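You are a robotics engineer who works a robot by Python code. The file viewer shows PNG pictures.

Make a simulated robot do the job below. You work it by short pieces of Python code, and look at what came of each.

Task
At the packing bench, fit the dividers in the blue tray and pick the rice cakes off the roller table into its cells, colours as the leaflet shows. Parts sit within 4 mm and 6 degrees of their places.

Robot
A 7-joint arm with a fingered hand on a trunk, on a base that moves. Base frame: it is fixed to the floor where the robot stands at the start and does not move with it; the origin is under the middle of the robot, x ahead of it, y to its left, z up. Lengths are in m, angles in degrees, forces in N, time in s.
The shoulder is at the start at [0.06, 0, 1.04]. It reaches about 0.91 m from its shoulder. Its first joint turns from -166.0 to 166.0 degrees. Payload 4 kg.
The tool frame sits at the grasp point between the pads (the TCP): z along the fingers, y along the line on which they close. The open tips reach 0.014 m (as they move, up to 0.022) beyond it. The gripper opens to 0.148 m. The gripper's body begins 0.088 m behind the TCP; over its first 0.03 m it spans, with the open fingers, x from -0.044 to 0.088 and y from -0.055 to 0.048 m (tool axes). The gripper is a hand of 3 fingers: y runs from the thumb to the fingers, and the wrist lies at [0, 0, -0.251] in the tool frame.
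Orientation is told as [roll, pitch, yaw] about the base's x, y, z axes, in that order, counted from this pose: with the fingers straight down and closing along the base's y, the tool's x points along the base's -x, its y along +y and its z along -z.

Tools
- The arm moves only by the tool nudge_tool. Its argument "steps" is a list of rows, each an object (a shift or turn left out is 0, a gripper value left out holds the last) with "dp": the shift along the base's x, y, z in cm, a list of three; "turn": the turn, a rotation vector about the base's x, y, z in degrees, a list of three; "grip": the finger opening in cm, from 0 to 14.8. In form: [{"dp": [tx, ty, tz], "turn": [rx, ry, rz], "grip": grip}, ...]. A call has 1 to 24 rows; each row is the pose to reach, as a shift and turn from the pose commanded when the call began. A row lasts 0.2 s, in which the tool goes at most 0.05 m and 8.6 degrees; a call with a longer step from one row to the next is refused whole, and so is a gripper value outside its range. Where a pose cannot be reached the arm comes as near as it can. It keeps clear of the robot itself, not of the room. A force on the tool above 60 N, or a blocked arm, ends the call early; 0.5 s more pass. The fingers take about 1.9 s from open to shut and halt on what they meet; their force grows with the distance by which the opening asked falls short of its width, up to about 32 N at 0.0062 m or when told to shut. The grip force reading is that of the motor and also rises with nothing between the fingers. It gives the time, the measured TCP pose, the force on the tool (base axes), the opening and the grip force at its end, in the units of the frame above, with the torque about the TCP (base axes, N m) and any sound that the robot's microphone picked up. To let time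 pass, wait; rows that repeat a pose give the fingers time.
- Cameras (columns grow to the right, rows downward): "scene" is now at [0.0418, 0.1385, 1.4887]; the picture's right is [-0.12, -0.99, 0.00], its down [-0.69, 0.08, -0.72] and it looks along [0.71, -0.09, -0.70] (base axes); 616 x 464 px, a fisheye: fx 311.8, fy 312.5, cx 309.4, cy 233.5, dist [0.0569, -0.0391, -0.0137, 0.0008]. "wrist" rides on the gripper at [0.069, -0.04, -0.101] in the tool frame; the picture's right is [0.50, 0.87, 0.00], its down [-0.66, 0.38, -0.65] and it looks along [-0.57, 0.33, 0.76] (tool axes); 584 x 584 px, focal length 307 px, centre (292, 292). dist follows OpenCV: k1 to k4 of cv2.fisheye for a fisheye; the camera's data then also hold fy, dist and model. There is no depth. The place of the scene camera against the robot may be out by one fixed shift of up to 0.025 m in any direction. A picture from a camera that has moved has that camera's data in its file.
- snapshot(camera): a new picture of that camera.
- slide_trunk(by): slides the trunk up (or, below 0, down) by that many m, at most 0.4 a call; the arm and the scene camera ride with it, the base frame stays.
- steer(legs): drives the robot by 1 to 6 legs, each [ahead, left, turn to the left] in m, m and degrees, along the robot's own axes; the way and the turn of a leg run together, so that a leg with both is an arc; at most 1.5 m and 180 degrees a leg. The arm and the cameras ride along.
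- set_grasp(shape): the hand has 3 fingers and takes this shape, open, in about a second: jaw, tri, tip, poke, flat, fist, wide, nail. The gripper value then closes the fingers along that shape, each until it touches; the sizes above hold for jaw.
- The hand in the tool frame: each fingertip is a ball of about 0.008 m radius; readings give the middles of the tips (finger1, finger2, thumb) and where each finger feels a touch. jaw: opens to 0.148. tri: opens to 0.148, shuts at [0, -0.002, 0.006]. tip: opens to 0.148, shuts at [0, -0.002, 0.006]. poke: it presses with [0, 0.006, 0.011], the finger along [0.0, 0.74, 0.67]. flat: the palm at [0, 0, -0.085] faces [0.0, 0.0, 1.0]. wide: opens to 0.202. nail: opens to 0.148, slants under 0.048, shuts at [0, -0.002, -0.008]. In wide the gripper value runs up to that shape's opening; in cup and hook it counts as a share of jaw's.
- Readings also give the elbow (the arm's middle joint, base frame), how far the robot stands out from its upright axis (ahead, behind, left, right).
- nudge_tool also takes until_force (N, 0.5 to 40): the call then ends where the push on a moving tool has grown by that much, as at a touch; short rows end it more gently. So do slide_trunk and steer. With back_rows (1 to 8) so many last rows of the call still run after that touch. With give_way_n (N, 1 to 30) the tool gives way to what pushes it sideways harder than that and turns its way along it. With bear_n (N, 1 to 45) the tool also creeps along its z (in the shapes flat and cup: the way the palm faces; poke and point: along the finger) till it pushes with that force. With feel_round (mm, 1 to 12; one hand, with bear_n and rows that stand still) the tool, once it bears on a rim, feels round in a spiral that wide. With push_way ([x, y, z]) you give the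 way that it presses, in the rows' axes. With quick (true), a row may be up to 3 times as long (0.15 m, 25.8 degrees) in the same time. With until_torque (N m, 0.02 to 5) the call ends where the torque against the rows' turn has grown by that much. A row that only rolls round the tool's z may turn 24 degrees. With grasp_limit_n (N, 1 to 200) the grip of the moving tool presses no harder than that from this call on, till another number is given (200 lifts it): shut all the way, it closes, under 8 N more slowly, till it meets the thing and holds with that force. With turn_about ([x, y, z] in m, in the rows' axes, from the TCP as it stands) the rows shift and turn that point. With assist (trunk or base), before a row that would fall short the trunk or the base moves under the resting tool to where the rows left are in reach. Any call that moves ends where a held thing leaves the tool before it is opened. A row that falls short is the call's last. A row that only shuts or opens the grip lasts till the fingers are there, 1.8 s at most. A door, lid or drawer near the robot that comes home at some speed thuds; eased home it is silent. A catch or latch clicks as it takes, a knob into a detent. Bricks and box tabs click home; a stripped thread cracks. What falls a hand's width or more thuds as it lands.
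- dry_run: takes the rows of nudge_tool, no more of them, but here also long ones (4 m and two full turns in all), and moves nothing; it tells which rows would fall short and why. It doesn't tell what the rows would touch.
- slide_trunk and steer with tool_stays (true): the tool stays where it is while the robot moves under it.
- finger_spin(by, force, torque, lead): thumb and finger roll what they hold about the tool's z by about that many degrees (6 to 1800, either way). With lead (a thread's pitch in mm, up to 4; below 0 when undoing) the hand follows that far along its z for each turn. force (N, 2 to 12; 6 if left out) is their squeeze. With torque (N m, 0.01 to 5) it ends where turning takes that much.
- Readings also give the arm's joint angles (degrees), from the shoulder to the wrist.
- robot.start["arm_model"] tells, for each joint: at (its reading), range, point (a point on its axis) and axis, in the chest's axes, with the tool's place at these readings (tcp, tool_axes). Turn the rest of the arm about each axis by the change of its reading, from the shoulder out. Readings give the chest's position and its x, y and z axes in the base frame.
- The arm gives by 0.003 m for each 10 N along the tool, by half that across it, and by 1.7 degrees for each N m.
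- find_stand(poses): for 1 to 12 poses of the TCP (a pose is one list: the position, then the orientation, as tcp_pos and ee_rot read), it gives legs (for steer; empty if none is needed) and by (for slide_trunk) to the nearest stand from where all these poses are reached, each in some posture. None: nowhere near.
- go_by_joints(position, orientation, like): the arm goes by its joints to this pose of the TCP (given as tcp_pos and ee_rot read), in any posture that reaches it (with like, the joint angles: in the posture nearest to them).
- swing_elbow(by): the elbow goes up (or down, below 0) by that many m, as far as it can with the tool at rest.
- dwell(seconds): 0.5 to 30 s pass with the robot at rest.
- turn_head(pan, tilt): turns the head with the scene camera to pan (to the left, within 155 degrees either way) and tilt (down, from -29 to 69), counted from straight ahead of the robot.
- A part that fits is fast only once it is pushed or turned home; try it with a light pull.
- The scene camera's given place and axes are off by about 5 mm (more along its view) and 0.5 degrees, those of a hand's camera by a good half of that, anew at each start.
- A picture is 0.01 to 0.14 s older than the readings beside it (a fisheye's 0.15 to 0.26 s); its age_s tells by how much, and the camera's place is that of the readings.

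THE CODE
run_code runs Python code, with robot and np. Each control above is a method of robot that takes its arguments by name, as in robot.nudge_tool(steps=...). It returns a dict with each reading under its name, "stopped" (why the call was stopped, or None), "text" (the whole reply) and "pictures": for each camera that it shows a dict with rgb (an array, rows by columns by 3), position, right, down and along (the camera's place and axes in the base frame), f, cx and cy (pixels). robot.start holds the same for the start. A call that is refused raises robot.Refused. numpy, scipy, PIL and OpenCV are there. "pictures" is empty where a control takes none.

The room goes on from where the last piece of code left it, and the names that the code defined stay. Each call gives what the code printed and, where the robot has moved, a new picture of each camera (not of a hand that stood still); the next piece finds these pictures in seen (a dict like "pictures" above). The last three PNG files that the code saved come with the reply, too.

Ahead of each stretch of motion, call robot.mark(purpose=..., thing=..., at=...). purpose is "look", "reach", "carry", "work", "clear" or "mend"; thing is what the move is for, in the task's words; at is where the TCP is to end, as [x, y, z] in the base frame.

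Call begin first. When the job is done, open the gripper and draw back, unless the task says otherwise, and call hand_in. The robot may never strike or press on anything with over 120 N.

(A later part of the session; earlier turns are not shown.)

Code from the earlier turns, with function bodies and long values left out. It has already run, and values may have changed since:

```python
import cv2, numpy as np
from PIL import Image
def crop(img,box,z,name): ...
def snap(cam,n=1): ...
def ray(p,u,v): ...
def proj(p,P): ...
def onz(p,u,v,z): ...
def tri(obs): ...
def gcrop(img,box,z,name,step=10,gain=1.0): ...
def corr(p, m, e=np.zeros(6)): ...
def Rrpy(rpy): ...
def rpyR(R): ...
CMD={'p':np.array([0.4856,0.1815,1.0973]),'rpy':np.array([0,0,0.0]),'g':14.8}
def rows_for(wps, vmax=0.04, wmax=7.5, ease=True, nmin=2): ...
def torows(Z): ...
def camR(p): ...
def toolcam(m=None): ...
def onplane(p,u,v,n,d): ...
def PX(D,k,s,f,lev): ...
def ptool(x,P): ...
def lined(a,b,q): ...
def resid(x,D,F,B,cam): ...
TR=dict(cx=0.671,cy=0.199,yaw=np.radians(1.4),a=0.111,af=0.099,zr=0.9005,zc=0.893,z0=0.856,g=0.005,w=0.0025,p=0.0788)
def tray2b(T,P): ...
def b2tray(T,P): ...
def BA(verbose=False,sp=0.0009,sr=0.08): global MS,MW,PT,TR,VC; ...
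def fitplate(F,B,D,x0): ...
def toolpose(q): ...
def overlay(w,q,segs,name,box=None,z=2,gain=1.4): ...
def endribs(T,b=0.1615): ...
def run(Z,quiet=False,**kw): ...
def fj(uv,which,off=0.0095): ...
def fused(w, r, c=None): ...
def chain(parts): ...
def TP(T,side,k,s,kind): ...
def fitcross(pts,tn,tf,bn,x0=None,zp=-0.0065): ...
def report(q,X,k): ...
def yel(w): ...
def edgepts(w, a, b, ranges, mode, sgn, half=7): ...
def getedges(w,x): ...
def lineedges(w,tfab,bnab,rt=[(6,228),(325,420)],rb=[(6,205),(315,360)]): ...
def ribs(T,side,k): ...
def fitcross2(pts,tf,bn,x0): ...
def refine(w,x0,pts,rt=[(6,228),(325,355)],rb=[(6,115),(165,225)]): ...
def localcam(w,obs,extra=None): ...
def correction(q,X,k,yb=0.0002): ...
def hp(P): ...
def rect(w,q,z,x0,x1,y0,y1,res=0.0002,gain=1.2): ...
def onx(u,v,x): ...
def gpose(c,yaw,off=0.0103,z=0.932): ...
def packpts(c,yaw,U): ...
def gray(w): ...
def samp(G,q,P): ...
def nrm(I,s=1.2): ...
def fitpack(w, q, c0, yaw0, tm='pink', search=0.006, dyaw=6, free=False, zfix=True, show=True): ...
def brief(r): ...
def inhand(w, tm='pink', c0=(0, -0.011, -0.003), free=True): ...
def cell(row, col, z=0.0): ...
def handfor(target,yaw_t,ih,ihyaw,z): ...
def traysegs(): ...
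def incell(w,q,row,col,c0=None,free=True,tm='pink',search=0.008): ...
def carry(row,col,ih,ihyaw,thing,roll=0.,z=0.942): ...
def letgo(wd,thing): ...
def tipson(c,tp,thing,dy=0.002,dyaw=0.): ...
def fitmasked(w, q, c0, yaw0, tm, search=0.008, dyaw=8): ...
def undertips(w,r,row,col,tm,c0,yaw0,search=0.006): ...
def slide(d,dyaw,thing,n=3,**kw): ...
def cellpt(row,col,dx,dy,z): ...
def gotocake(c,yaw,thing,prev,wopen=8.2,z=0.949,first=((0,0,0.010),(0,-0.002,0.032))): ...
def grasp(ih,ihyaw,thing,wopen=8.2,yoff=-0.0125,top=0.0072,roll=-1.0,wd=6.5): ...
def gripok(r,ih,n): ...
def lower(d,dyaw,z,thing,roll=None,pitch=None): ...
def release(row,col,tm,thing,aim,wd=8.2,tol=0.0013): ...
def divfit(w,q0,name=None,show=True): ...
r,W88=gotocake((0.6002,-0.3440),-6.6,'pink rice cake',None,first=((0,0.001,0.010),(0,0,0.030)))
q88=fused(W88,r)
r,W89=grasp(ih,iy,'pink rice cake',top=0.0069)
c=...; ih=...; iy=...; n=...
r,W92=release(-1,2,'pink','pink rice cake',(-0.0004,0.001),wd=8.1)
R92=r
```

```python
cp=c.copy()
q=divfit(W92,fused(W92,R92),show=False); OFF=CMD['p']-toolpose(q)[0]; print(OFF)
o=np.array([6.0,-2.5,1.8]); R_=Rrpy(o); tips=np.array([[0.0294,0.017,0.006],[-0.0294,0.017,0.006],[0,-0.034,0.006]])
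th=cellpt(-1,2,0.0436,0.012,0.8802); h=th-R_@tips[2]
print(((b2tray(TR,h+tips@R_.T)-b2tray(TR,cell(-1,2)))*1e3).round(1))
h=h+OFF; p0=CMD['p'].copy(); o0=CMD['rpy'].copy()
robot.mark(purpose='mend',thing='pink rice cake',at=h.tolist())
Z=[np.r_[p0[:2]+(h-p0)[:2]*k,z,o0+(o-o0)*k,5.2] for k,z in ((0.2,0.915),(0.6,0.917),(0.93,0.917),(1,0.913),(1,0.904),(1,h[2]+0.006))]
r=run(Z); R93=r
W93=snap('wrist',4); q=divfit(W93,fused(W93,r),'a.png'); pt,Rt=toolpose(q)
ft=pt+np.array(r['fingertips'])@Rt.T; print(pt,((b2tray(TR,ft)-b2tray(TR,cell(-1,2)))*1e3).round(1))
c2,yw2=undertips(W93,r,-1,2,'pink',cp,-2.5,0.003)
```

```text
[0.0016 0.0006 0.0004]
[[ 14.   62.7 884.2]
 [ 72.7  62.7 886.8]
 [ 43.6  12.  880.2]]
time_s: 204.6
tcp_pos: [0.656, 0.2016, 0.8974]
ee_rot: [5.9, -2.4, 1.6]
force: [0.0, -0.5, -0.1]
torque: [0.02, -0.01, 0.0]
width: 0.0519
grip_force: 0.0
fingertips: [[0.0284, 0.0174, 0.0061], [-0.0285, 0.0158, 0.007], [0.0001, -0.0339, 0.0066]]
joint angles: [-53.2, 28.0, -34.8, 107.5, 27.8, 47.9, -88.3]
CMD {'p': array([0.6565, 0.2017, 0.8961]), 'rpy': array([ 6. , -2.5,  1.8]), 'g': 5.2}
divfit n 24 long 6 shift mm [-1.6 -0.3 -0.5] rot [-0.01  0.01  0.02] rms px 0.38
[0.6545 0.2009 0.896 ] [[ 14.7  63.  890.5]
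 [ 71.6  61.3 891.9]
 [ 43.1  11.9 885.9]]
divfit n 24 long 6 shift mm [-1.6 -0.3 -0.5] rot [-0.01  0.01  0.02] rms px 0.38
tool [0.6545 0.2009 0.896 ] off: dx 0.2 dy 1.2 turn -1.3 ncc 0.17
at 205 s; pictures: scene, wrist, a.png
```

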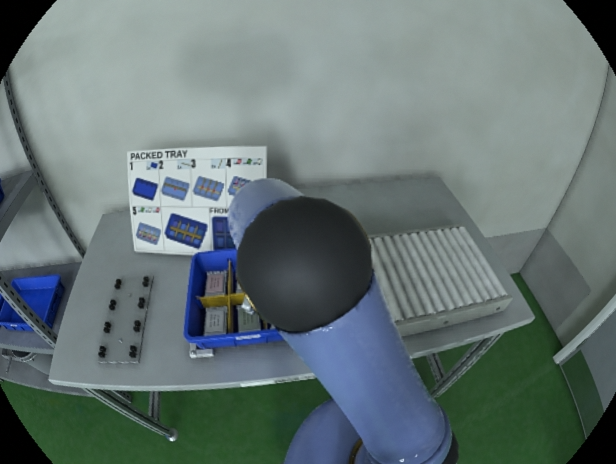

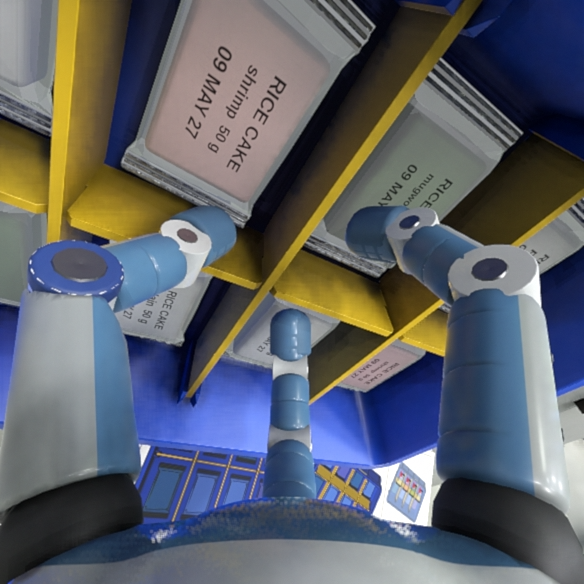

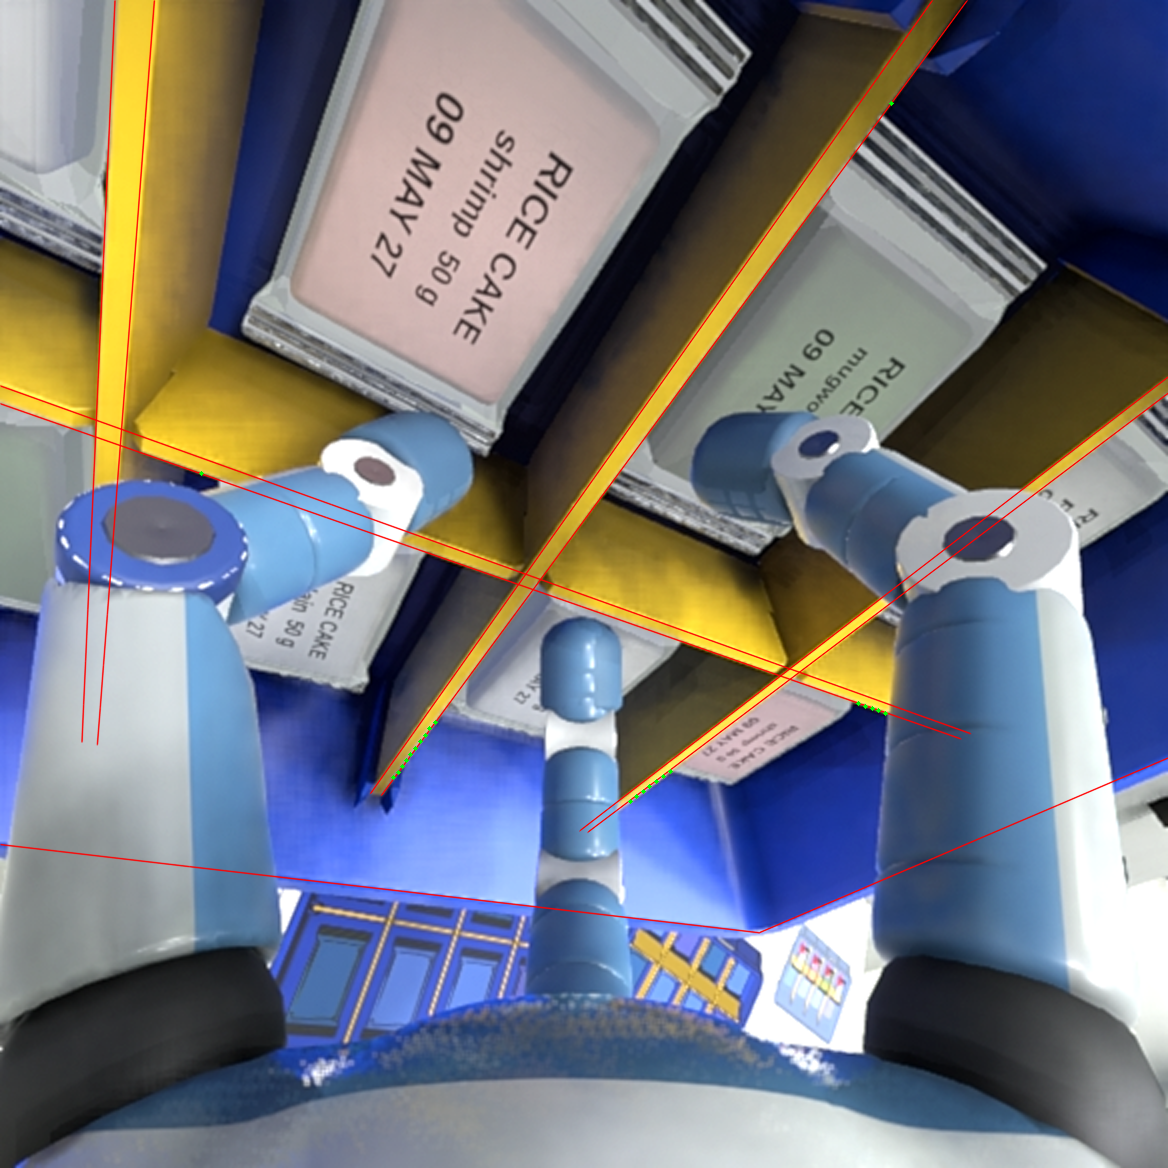

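```python
incell(W93,q,-1,2,tm='pink')
p0=CMD['p'].copy(); o0=CMD['rpy'].copy()
robot.mark(purpose='mend',thing='pink rice cake',at=(p0+[-0.0038,0.0019,-0.0058]).tolist())
r=run([np.r_[p0+d,o0,5.2] for d in ([0.0003,0,-0.003],[0.0002,0,-0.0058],[-0.0018,0.0009,-0.0058],[-0.0038,0.0019,-0.0058])],until_force=6); R94=r
W94=snap('wrist',4); q=divfit(W94,fused(W94,r)); pt,Rt=toolpose(q)
ft=pt+np.array(r['fingertips'])@Rt.T; print(pt,((b2tray(TR,ft)-b2tray(TR,cell(-1,2)))*1e3).round(1))
incell(W94,q,-1,2,tm='pink')
```

```text
pack [0.616  0.1552 0.875 ] yaw -2.6 slopes [ 0.  -0.1] ncc 0.987
off the cell middle: dx 2.9 dy 0.5 mm, turn -4.4 deg, top z 0.8750
time_s: 206.2
tcp_pos: [0.6522, 0.2029, 0.8907]
ee_rot: [5.9, -2.4, 1.6]
force: [0.5, 0.0, 0.5]
torque: [-0.02, -0.01, -0.01]
width: 0.052
grip_force: 0.0
fingertips: [[0.0284, 0.0174, 0.0061], [-0.0285, 0.0158, 0.007], [0.0001, -0.0339, 0.0066]]
touch: [-, -, [0.005, -0.0377, 0.0146]]
joint angles: [-53.3, 28.1, -34.3, 108.5, 28.1, 46.7, -88.3]
CMD {'p': array([0.6527, 0.2036, 0.8903]), 'rpy': array([ 6. , -2.5,  1.8]), 'g': 5.2}
divfit n 26 long 9 shift mm [-0.5 -1.1 -0.4] rot [-0.04  0.01  0.15] rms px 1.4
[0.6519 0.2023 0.8901] [[ 12.1  64.4 884.6]
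 [ 69.   62.8 886. ]
 [ 40.5  13.4 880.1]]
pack [0.6152 0.1551 0.8748] yaw -1.76 slopes [-0.  -0.2] ncc 0.986
off the cell middle: dx 2.1 dy 0.5 mm, turn -3.6 deg, top z 0.8748
at 206 s; pictures: scene, wrist
```

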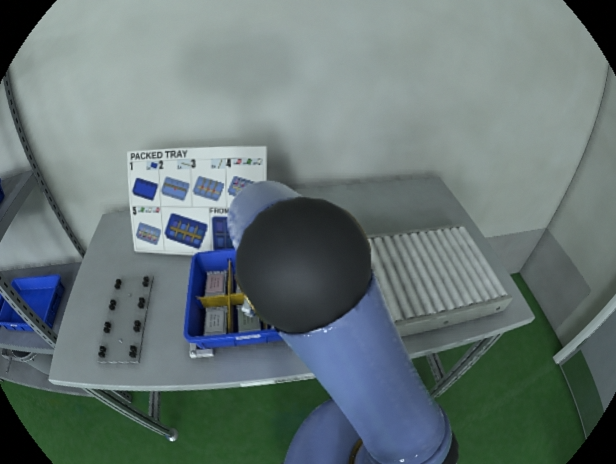

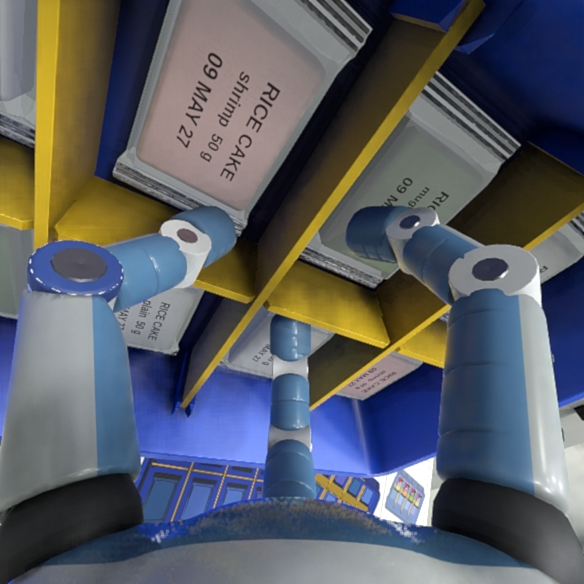

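```python
q93=divfit(W93,fused(W93,R93,dict(p=p0)),show=False)
qa=fused(W94,R94); e=q93['position']-fused(W93,R93,dict(p=p0))['position']; print(e)
qa['position']=qa['position']+e
print(toolpose(qa)[0]); incell(W94,qa,-1,2,tm='pink')
overlay(W94,qa,traysegs(),'a.png',z=2,gain=1.3)
Image.fromarray(np.hstack([rect(W93,q93,0.8935,0.56,0.70,0.10,0.25,0.00025,1.3),rect(W94,qa,0.8935,0.56,0.70,0.10,0.25,0.00025,1.3)])).save('b.png')
```

```text
[-0.0016 -0.0003 -0.0005]
[0.6509 0.203  0.89  ]
pack [0.6141 0.156  0.8746] yaw -1.9 slopes [-0.  -0.1] ncc 0.986
off the cell middle: dx 1.0 dy 1.3 mm, turn -3.7 deg, top z 0.8746
at 206 s; pictures: a.png, b.png
```

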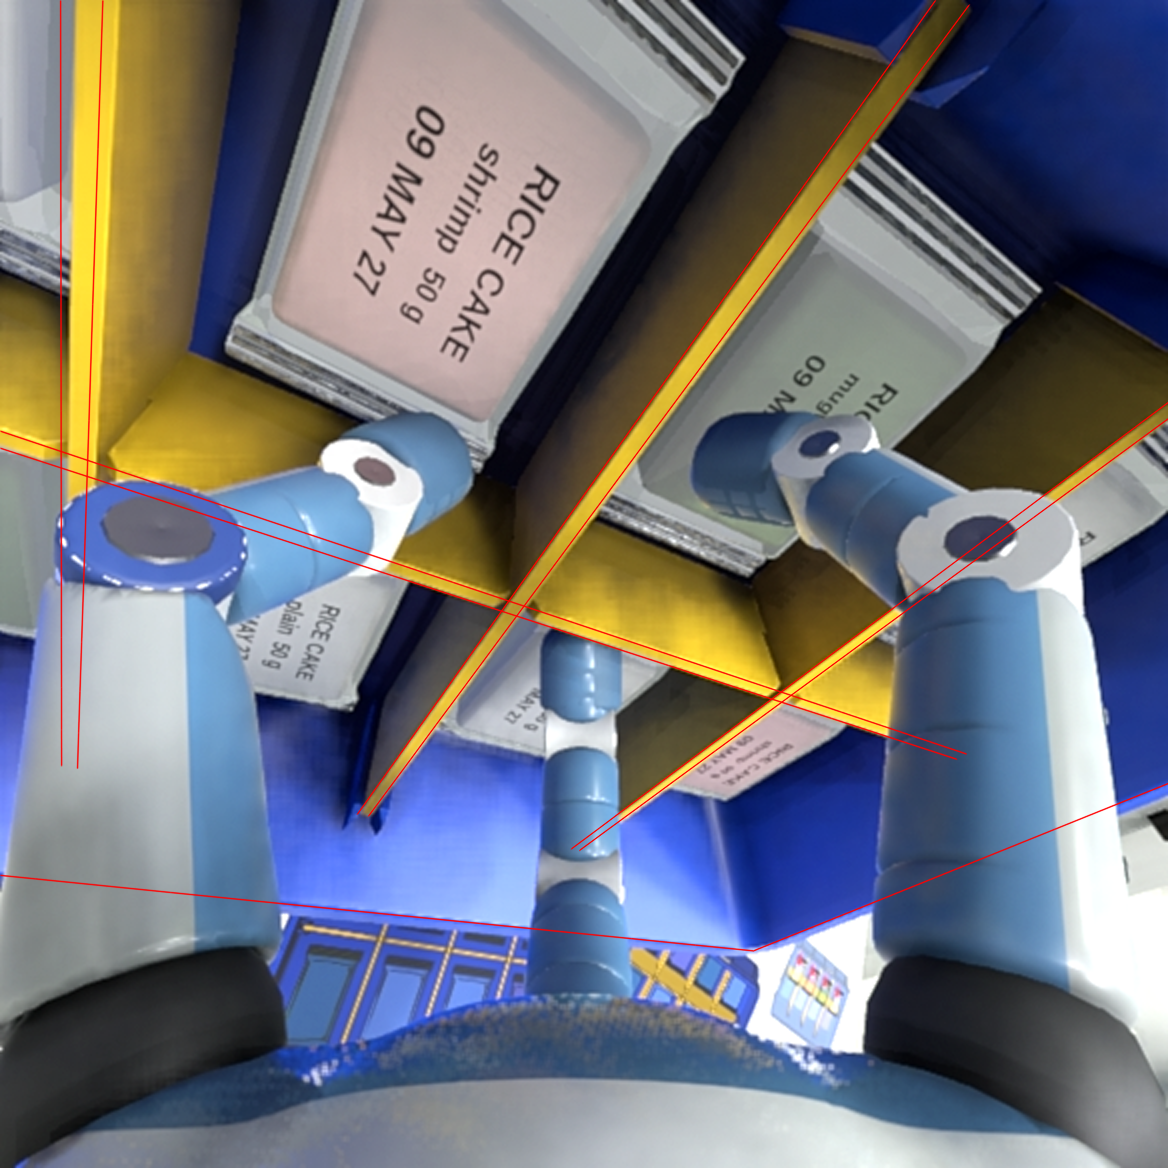

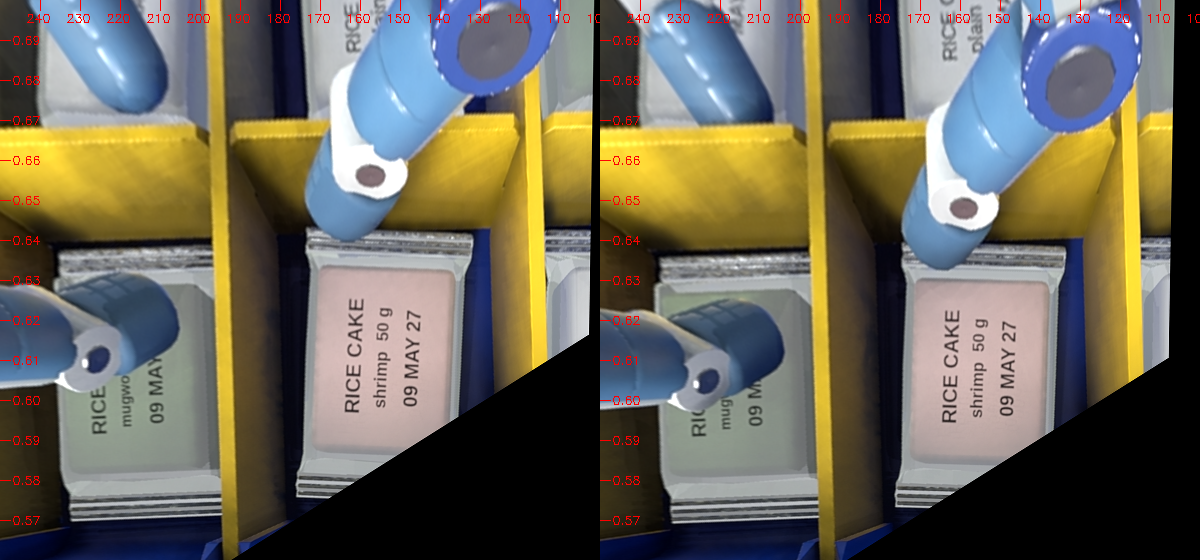

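```python
p0=CMD['p'].copy(); o0=CMD['rpy'].copy(); e=np.array([0.60,0.17,1.09])
robot.mark(purpose='clear',thing='blue tray',at=e.tolist())
Z=chain([([np.r_[p0+[0.0008,0,0.008],o0,5.2],np.r_[p0+[0.001,0,0.030],o0,5.2]],None),
         ([([0.651,0.201,0.96],[4,-1.7,1.5],7),([0.63,0.187,1.035],[1.5,-0.6,0.6],13),(e,[0,0,0],14.8)],dict(vmax=0.036))])
r=run(Z); R95=r
W95=snap('wrist',12); S95=snap('scene',6)
q95=divfit(W95,fused(W95,r),'a.png')
Image.fromarray(rect(W95,q95,0.8756,0.53,0.81,0.01,0.385,0.00033,1.5)).save('b.png')
```

```text
time_s: 208.5
tcp_pos: [0.5998, 0.1708, 1.0888]
ee_rot: [0.0, -0.1, 0.1]
force: [-0.1, -0.5, -0.6]
torque: [-0.01, -0.03, 0.01]
width: 0.1164
grip_force: 0.1
fingertips: [[0.0595, 0.0355, 0.0063], [-0.0597, 0.0354, 0.0075], [0.0012, -0.0703, 0.0062]]
joint angles: [-65.5, 7.1, -41.7, 96.8, 4.7, 77.9, -67.0]
CMD {'p': array([0.6 , 0.17, 1.09]), 'rpy': array([0., 0., 0.]), 'g': 14.8}
divfit n 58 long 9 shift mm [-2.3 -0.8 -0.4] rot [-0.01  0.02  0.01] rms px 0.46
at 209 s; pictures: scene, wrist, a.png, b.png
```

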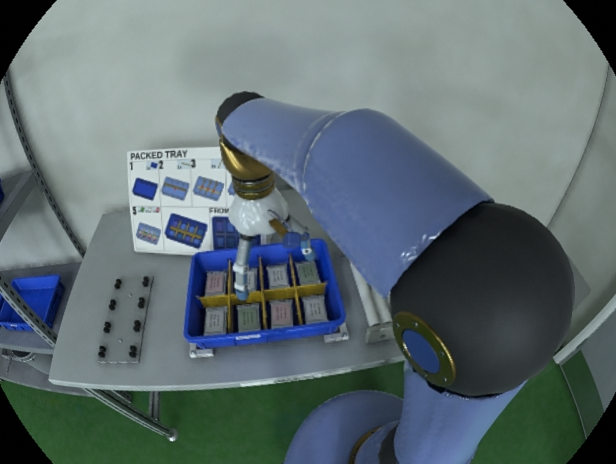

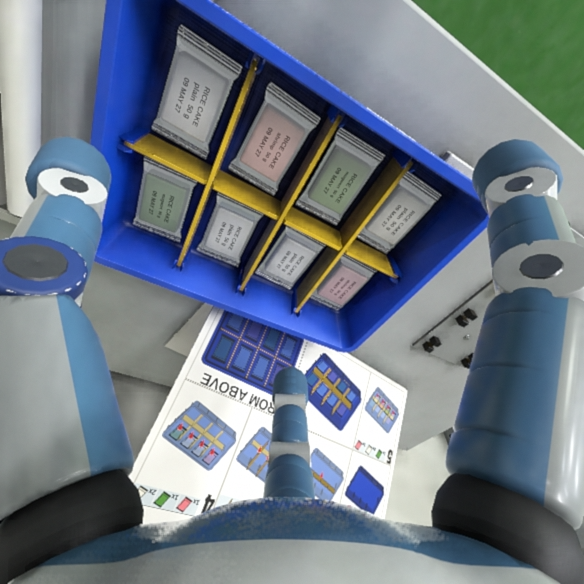

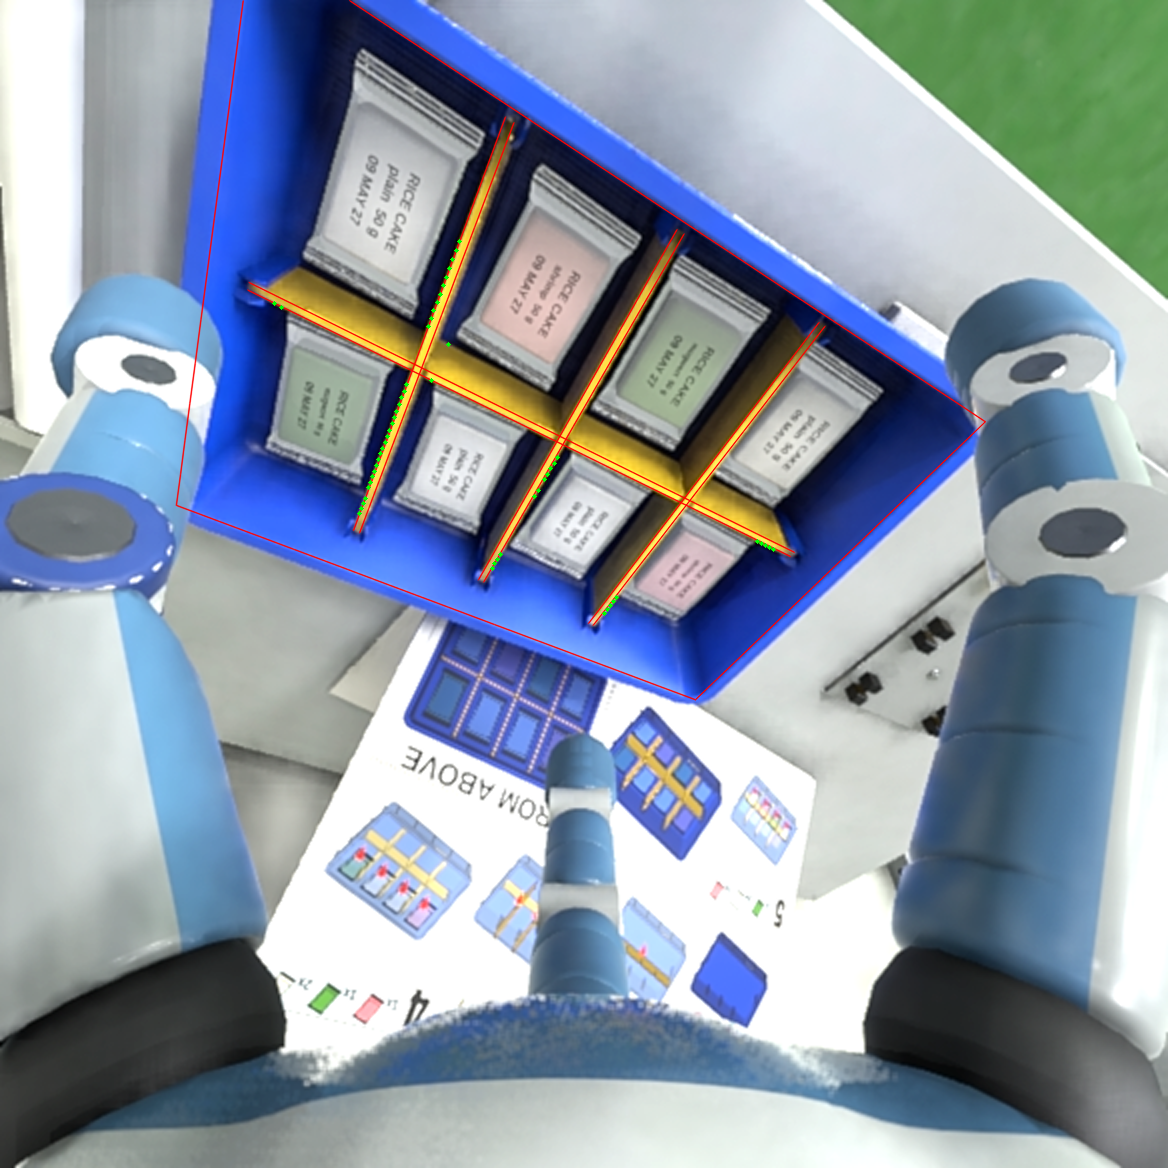

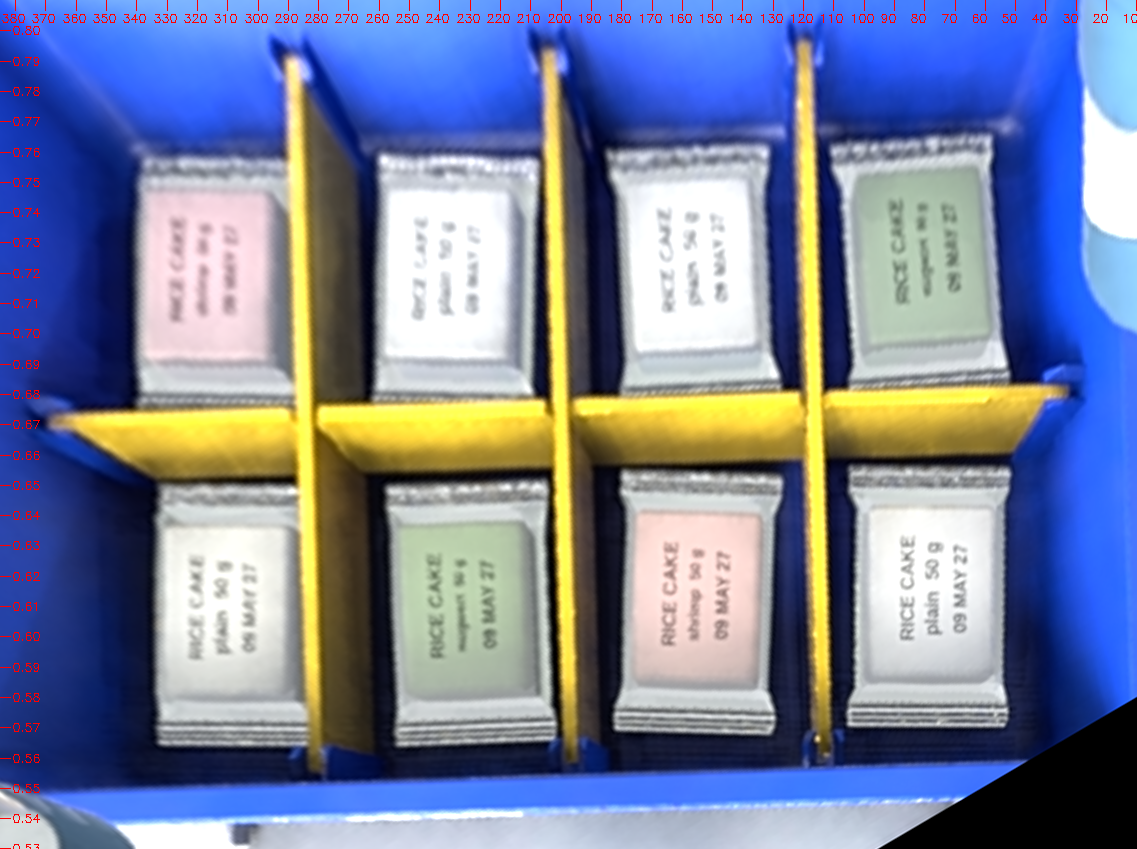

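```python
lay={1:['pink','white','white','green'],-1:['white','green','pink','white']}
for row in (1,-1):
    for col in range(4):
        c,yw,n=fitpack(W95,q95,cell(row,col,0.8753),1.8,lay[row][col],search=0.005,dyaw=6,show=False)
        d=(b2tray(TR,c)-b2tray(TR,cell(row,col)))*1e3; d[0]-=0.5*row
        print(row,col,lay[row][col],'dx %.1f dy %.1f dist %.1f turn %.1f ncc %.2f'%(d[0],d[1],np.hypot(d[0],d[1]),yw-1.8,n))
segs=[]
for side,ks in ((1,(-1,0,1)),(-1,(-1,0,1)),(2,(0,)),(-2,(0,))):
    for k in ks:
        for s in (-1,1): segs.append([TP(TR,side,k,s,kd) for kd in ('wa','fa','co','bo')])
overlay(W95,q95,segs,'a.png',box=(105,40,425,330),z=4,gain=1.6)
gcrop(S95['rgb'],(90,135,530,385),3,'b.png',40,1.2)
```

```text
1 0 pink dx 0.6 dy 1.2 dist 1.4 turn -2.9 ncc 0.74
1 1 white dx -1.5 dy 0.4 dist 1.5 turn -3.3 ncc 0.76
1 2 white dx -0.9 dy -1.7 dist 1.9 turn 1.0 ncc 0.78
1 3 green dx -0.2 dy 0.8 dist 0.8 turn 2.5 ncc 0.79
-1 0 white dx 1.9 dy -1.6 dist 2.4 turn -2.4 ncc 0.81
-1 1 green dx 0.2 dy -1.2 dist 1.2 turn 0.2 ncc 0.83
-1 2 pink dx 1.3 dy 0.7 dist 1.5 turn -3.7 ncc 0.88
-1 3 white dx 0.8 dy 1.5 dist 1.7 turn -2.2 ncc 0.92
at 209 s; pictures: a.png, b.png
```

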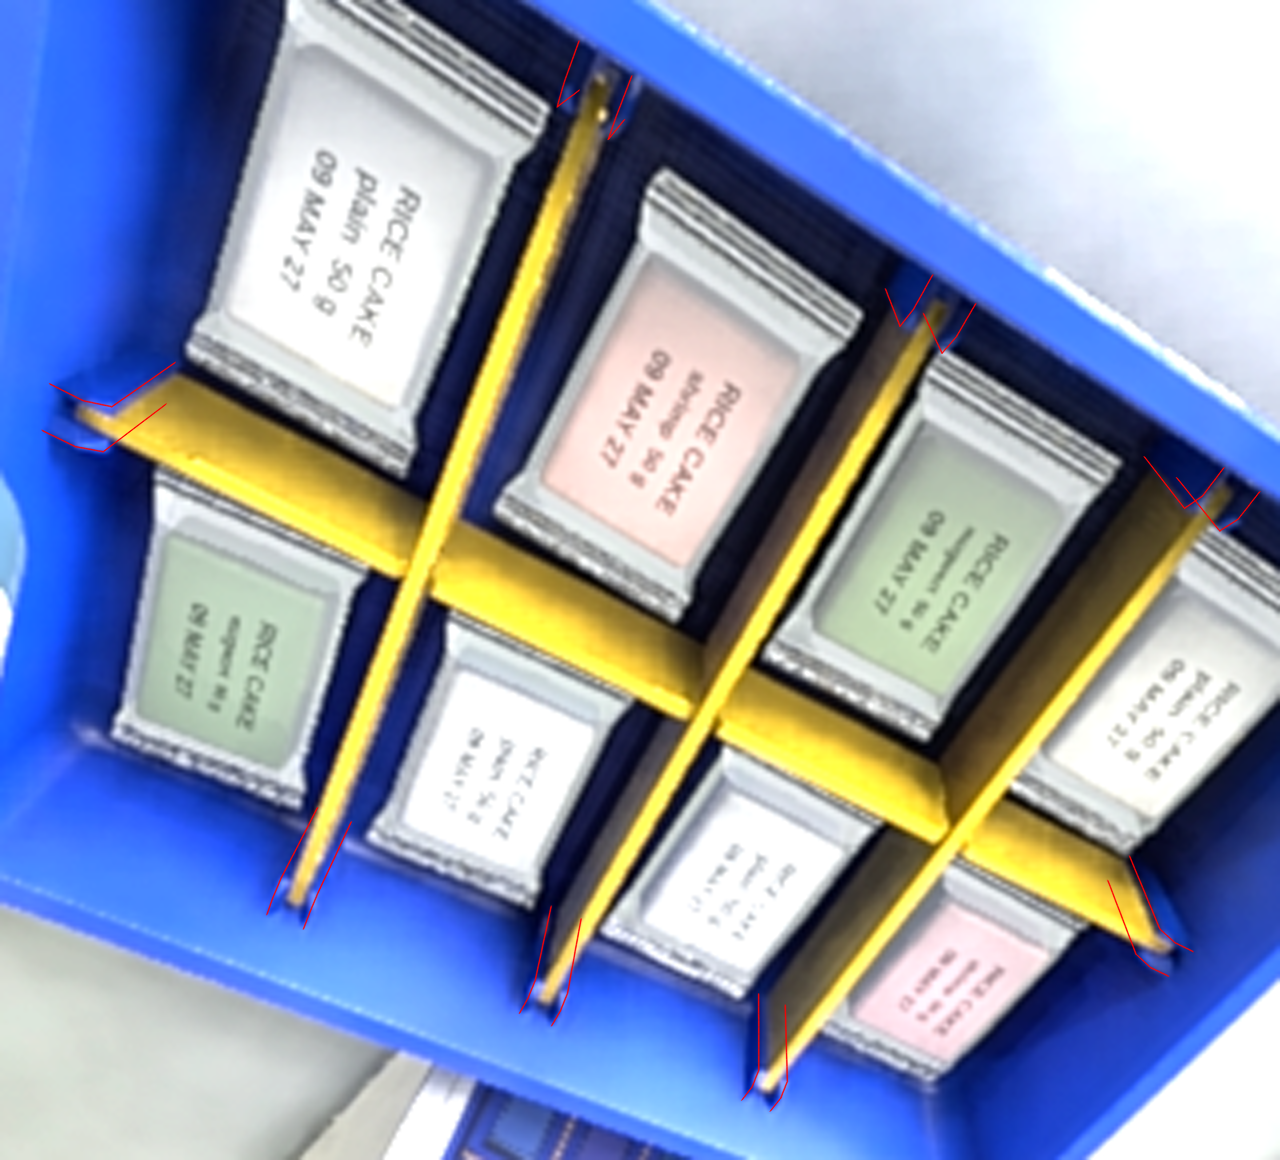

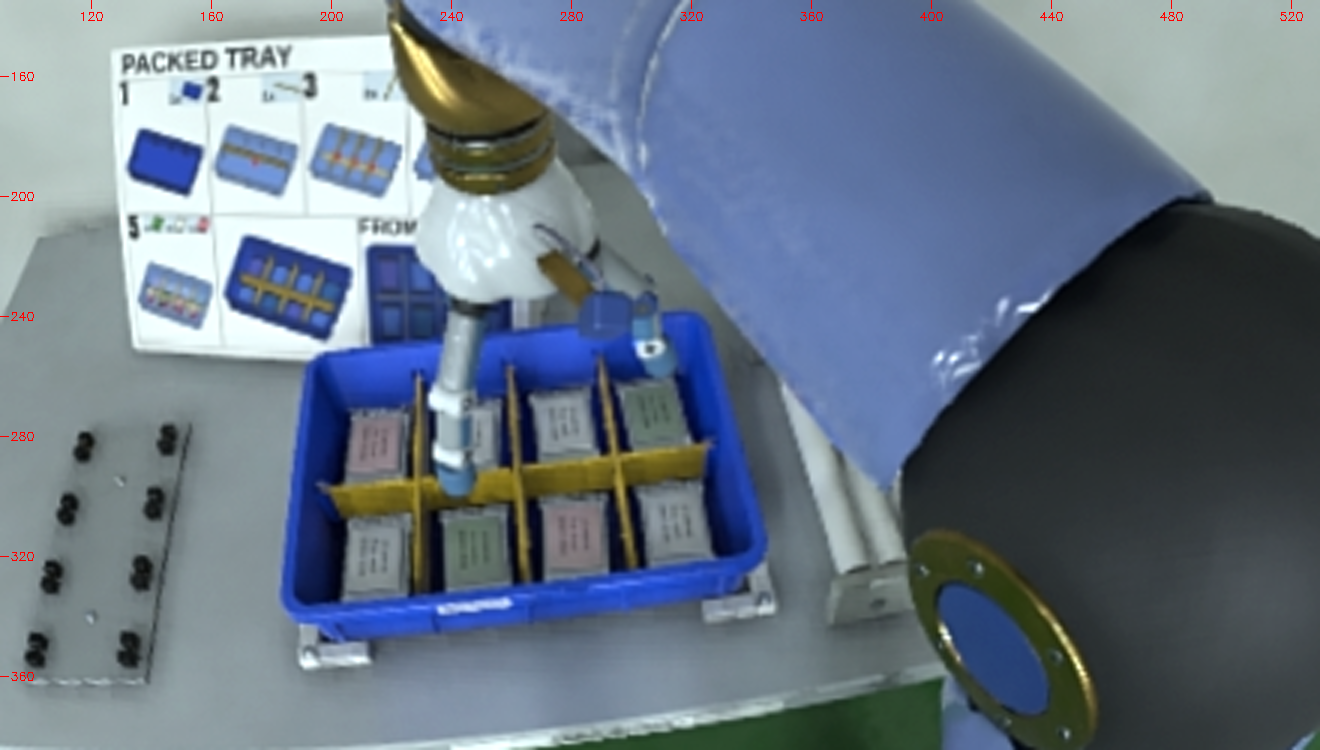

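Request:
hand_in()

```text
Handed in.
```

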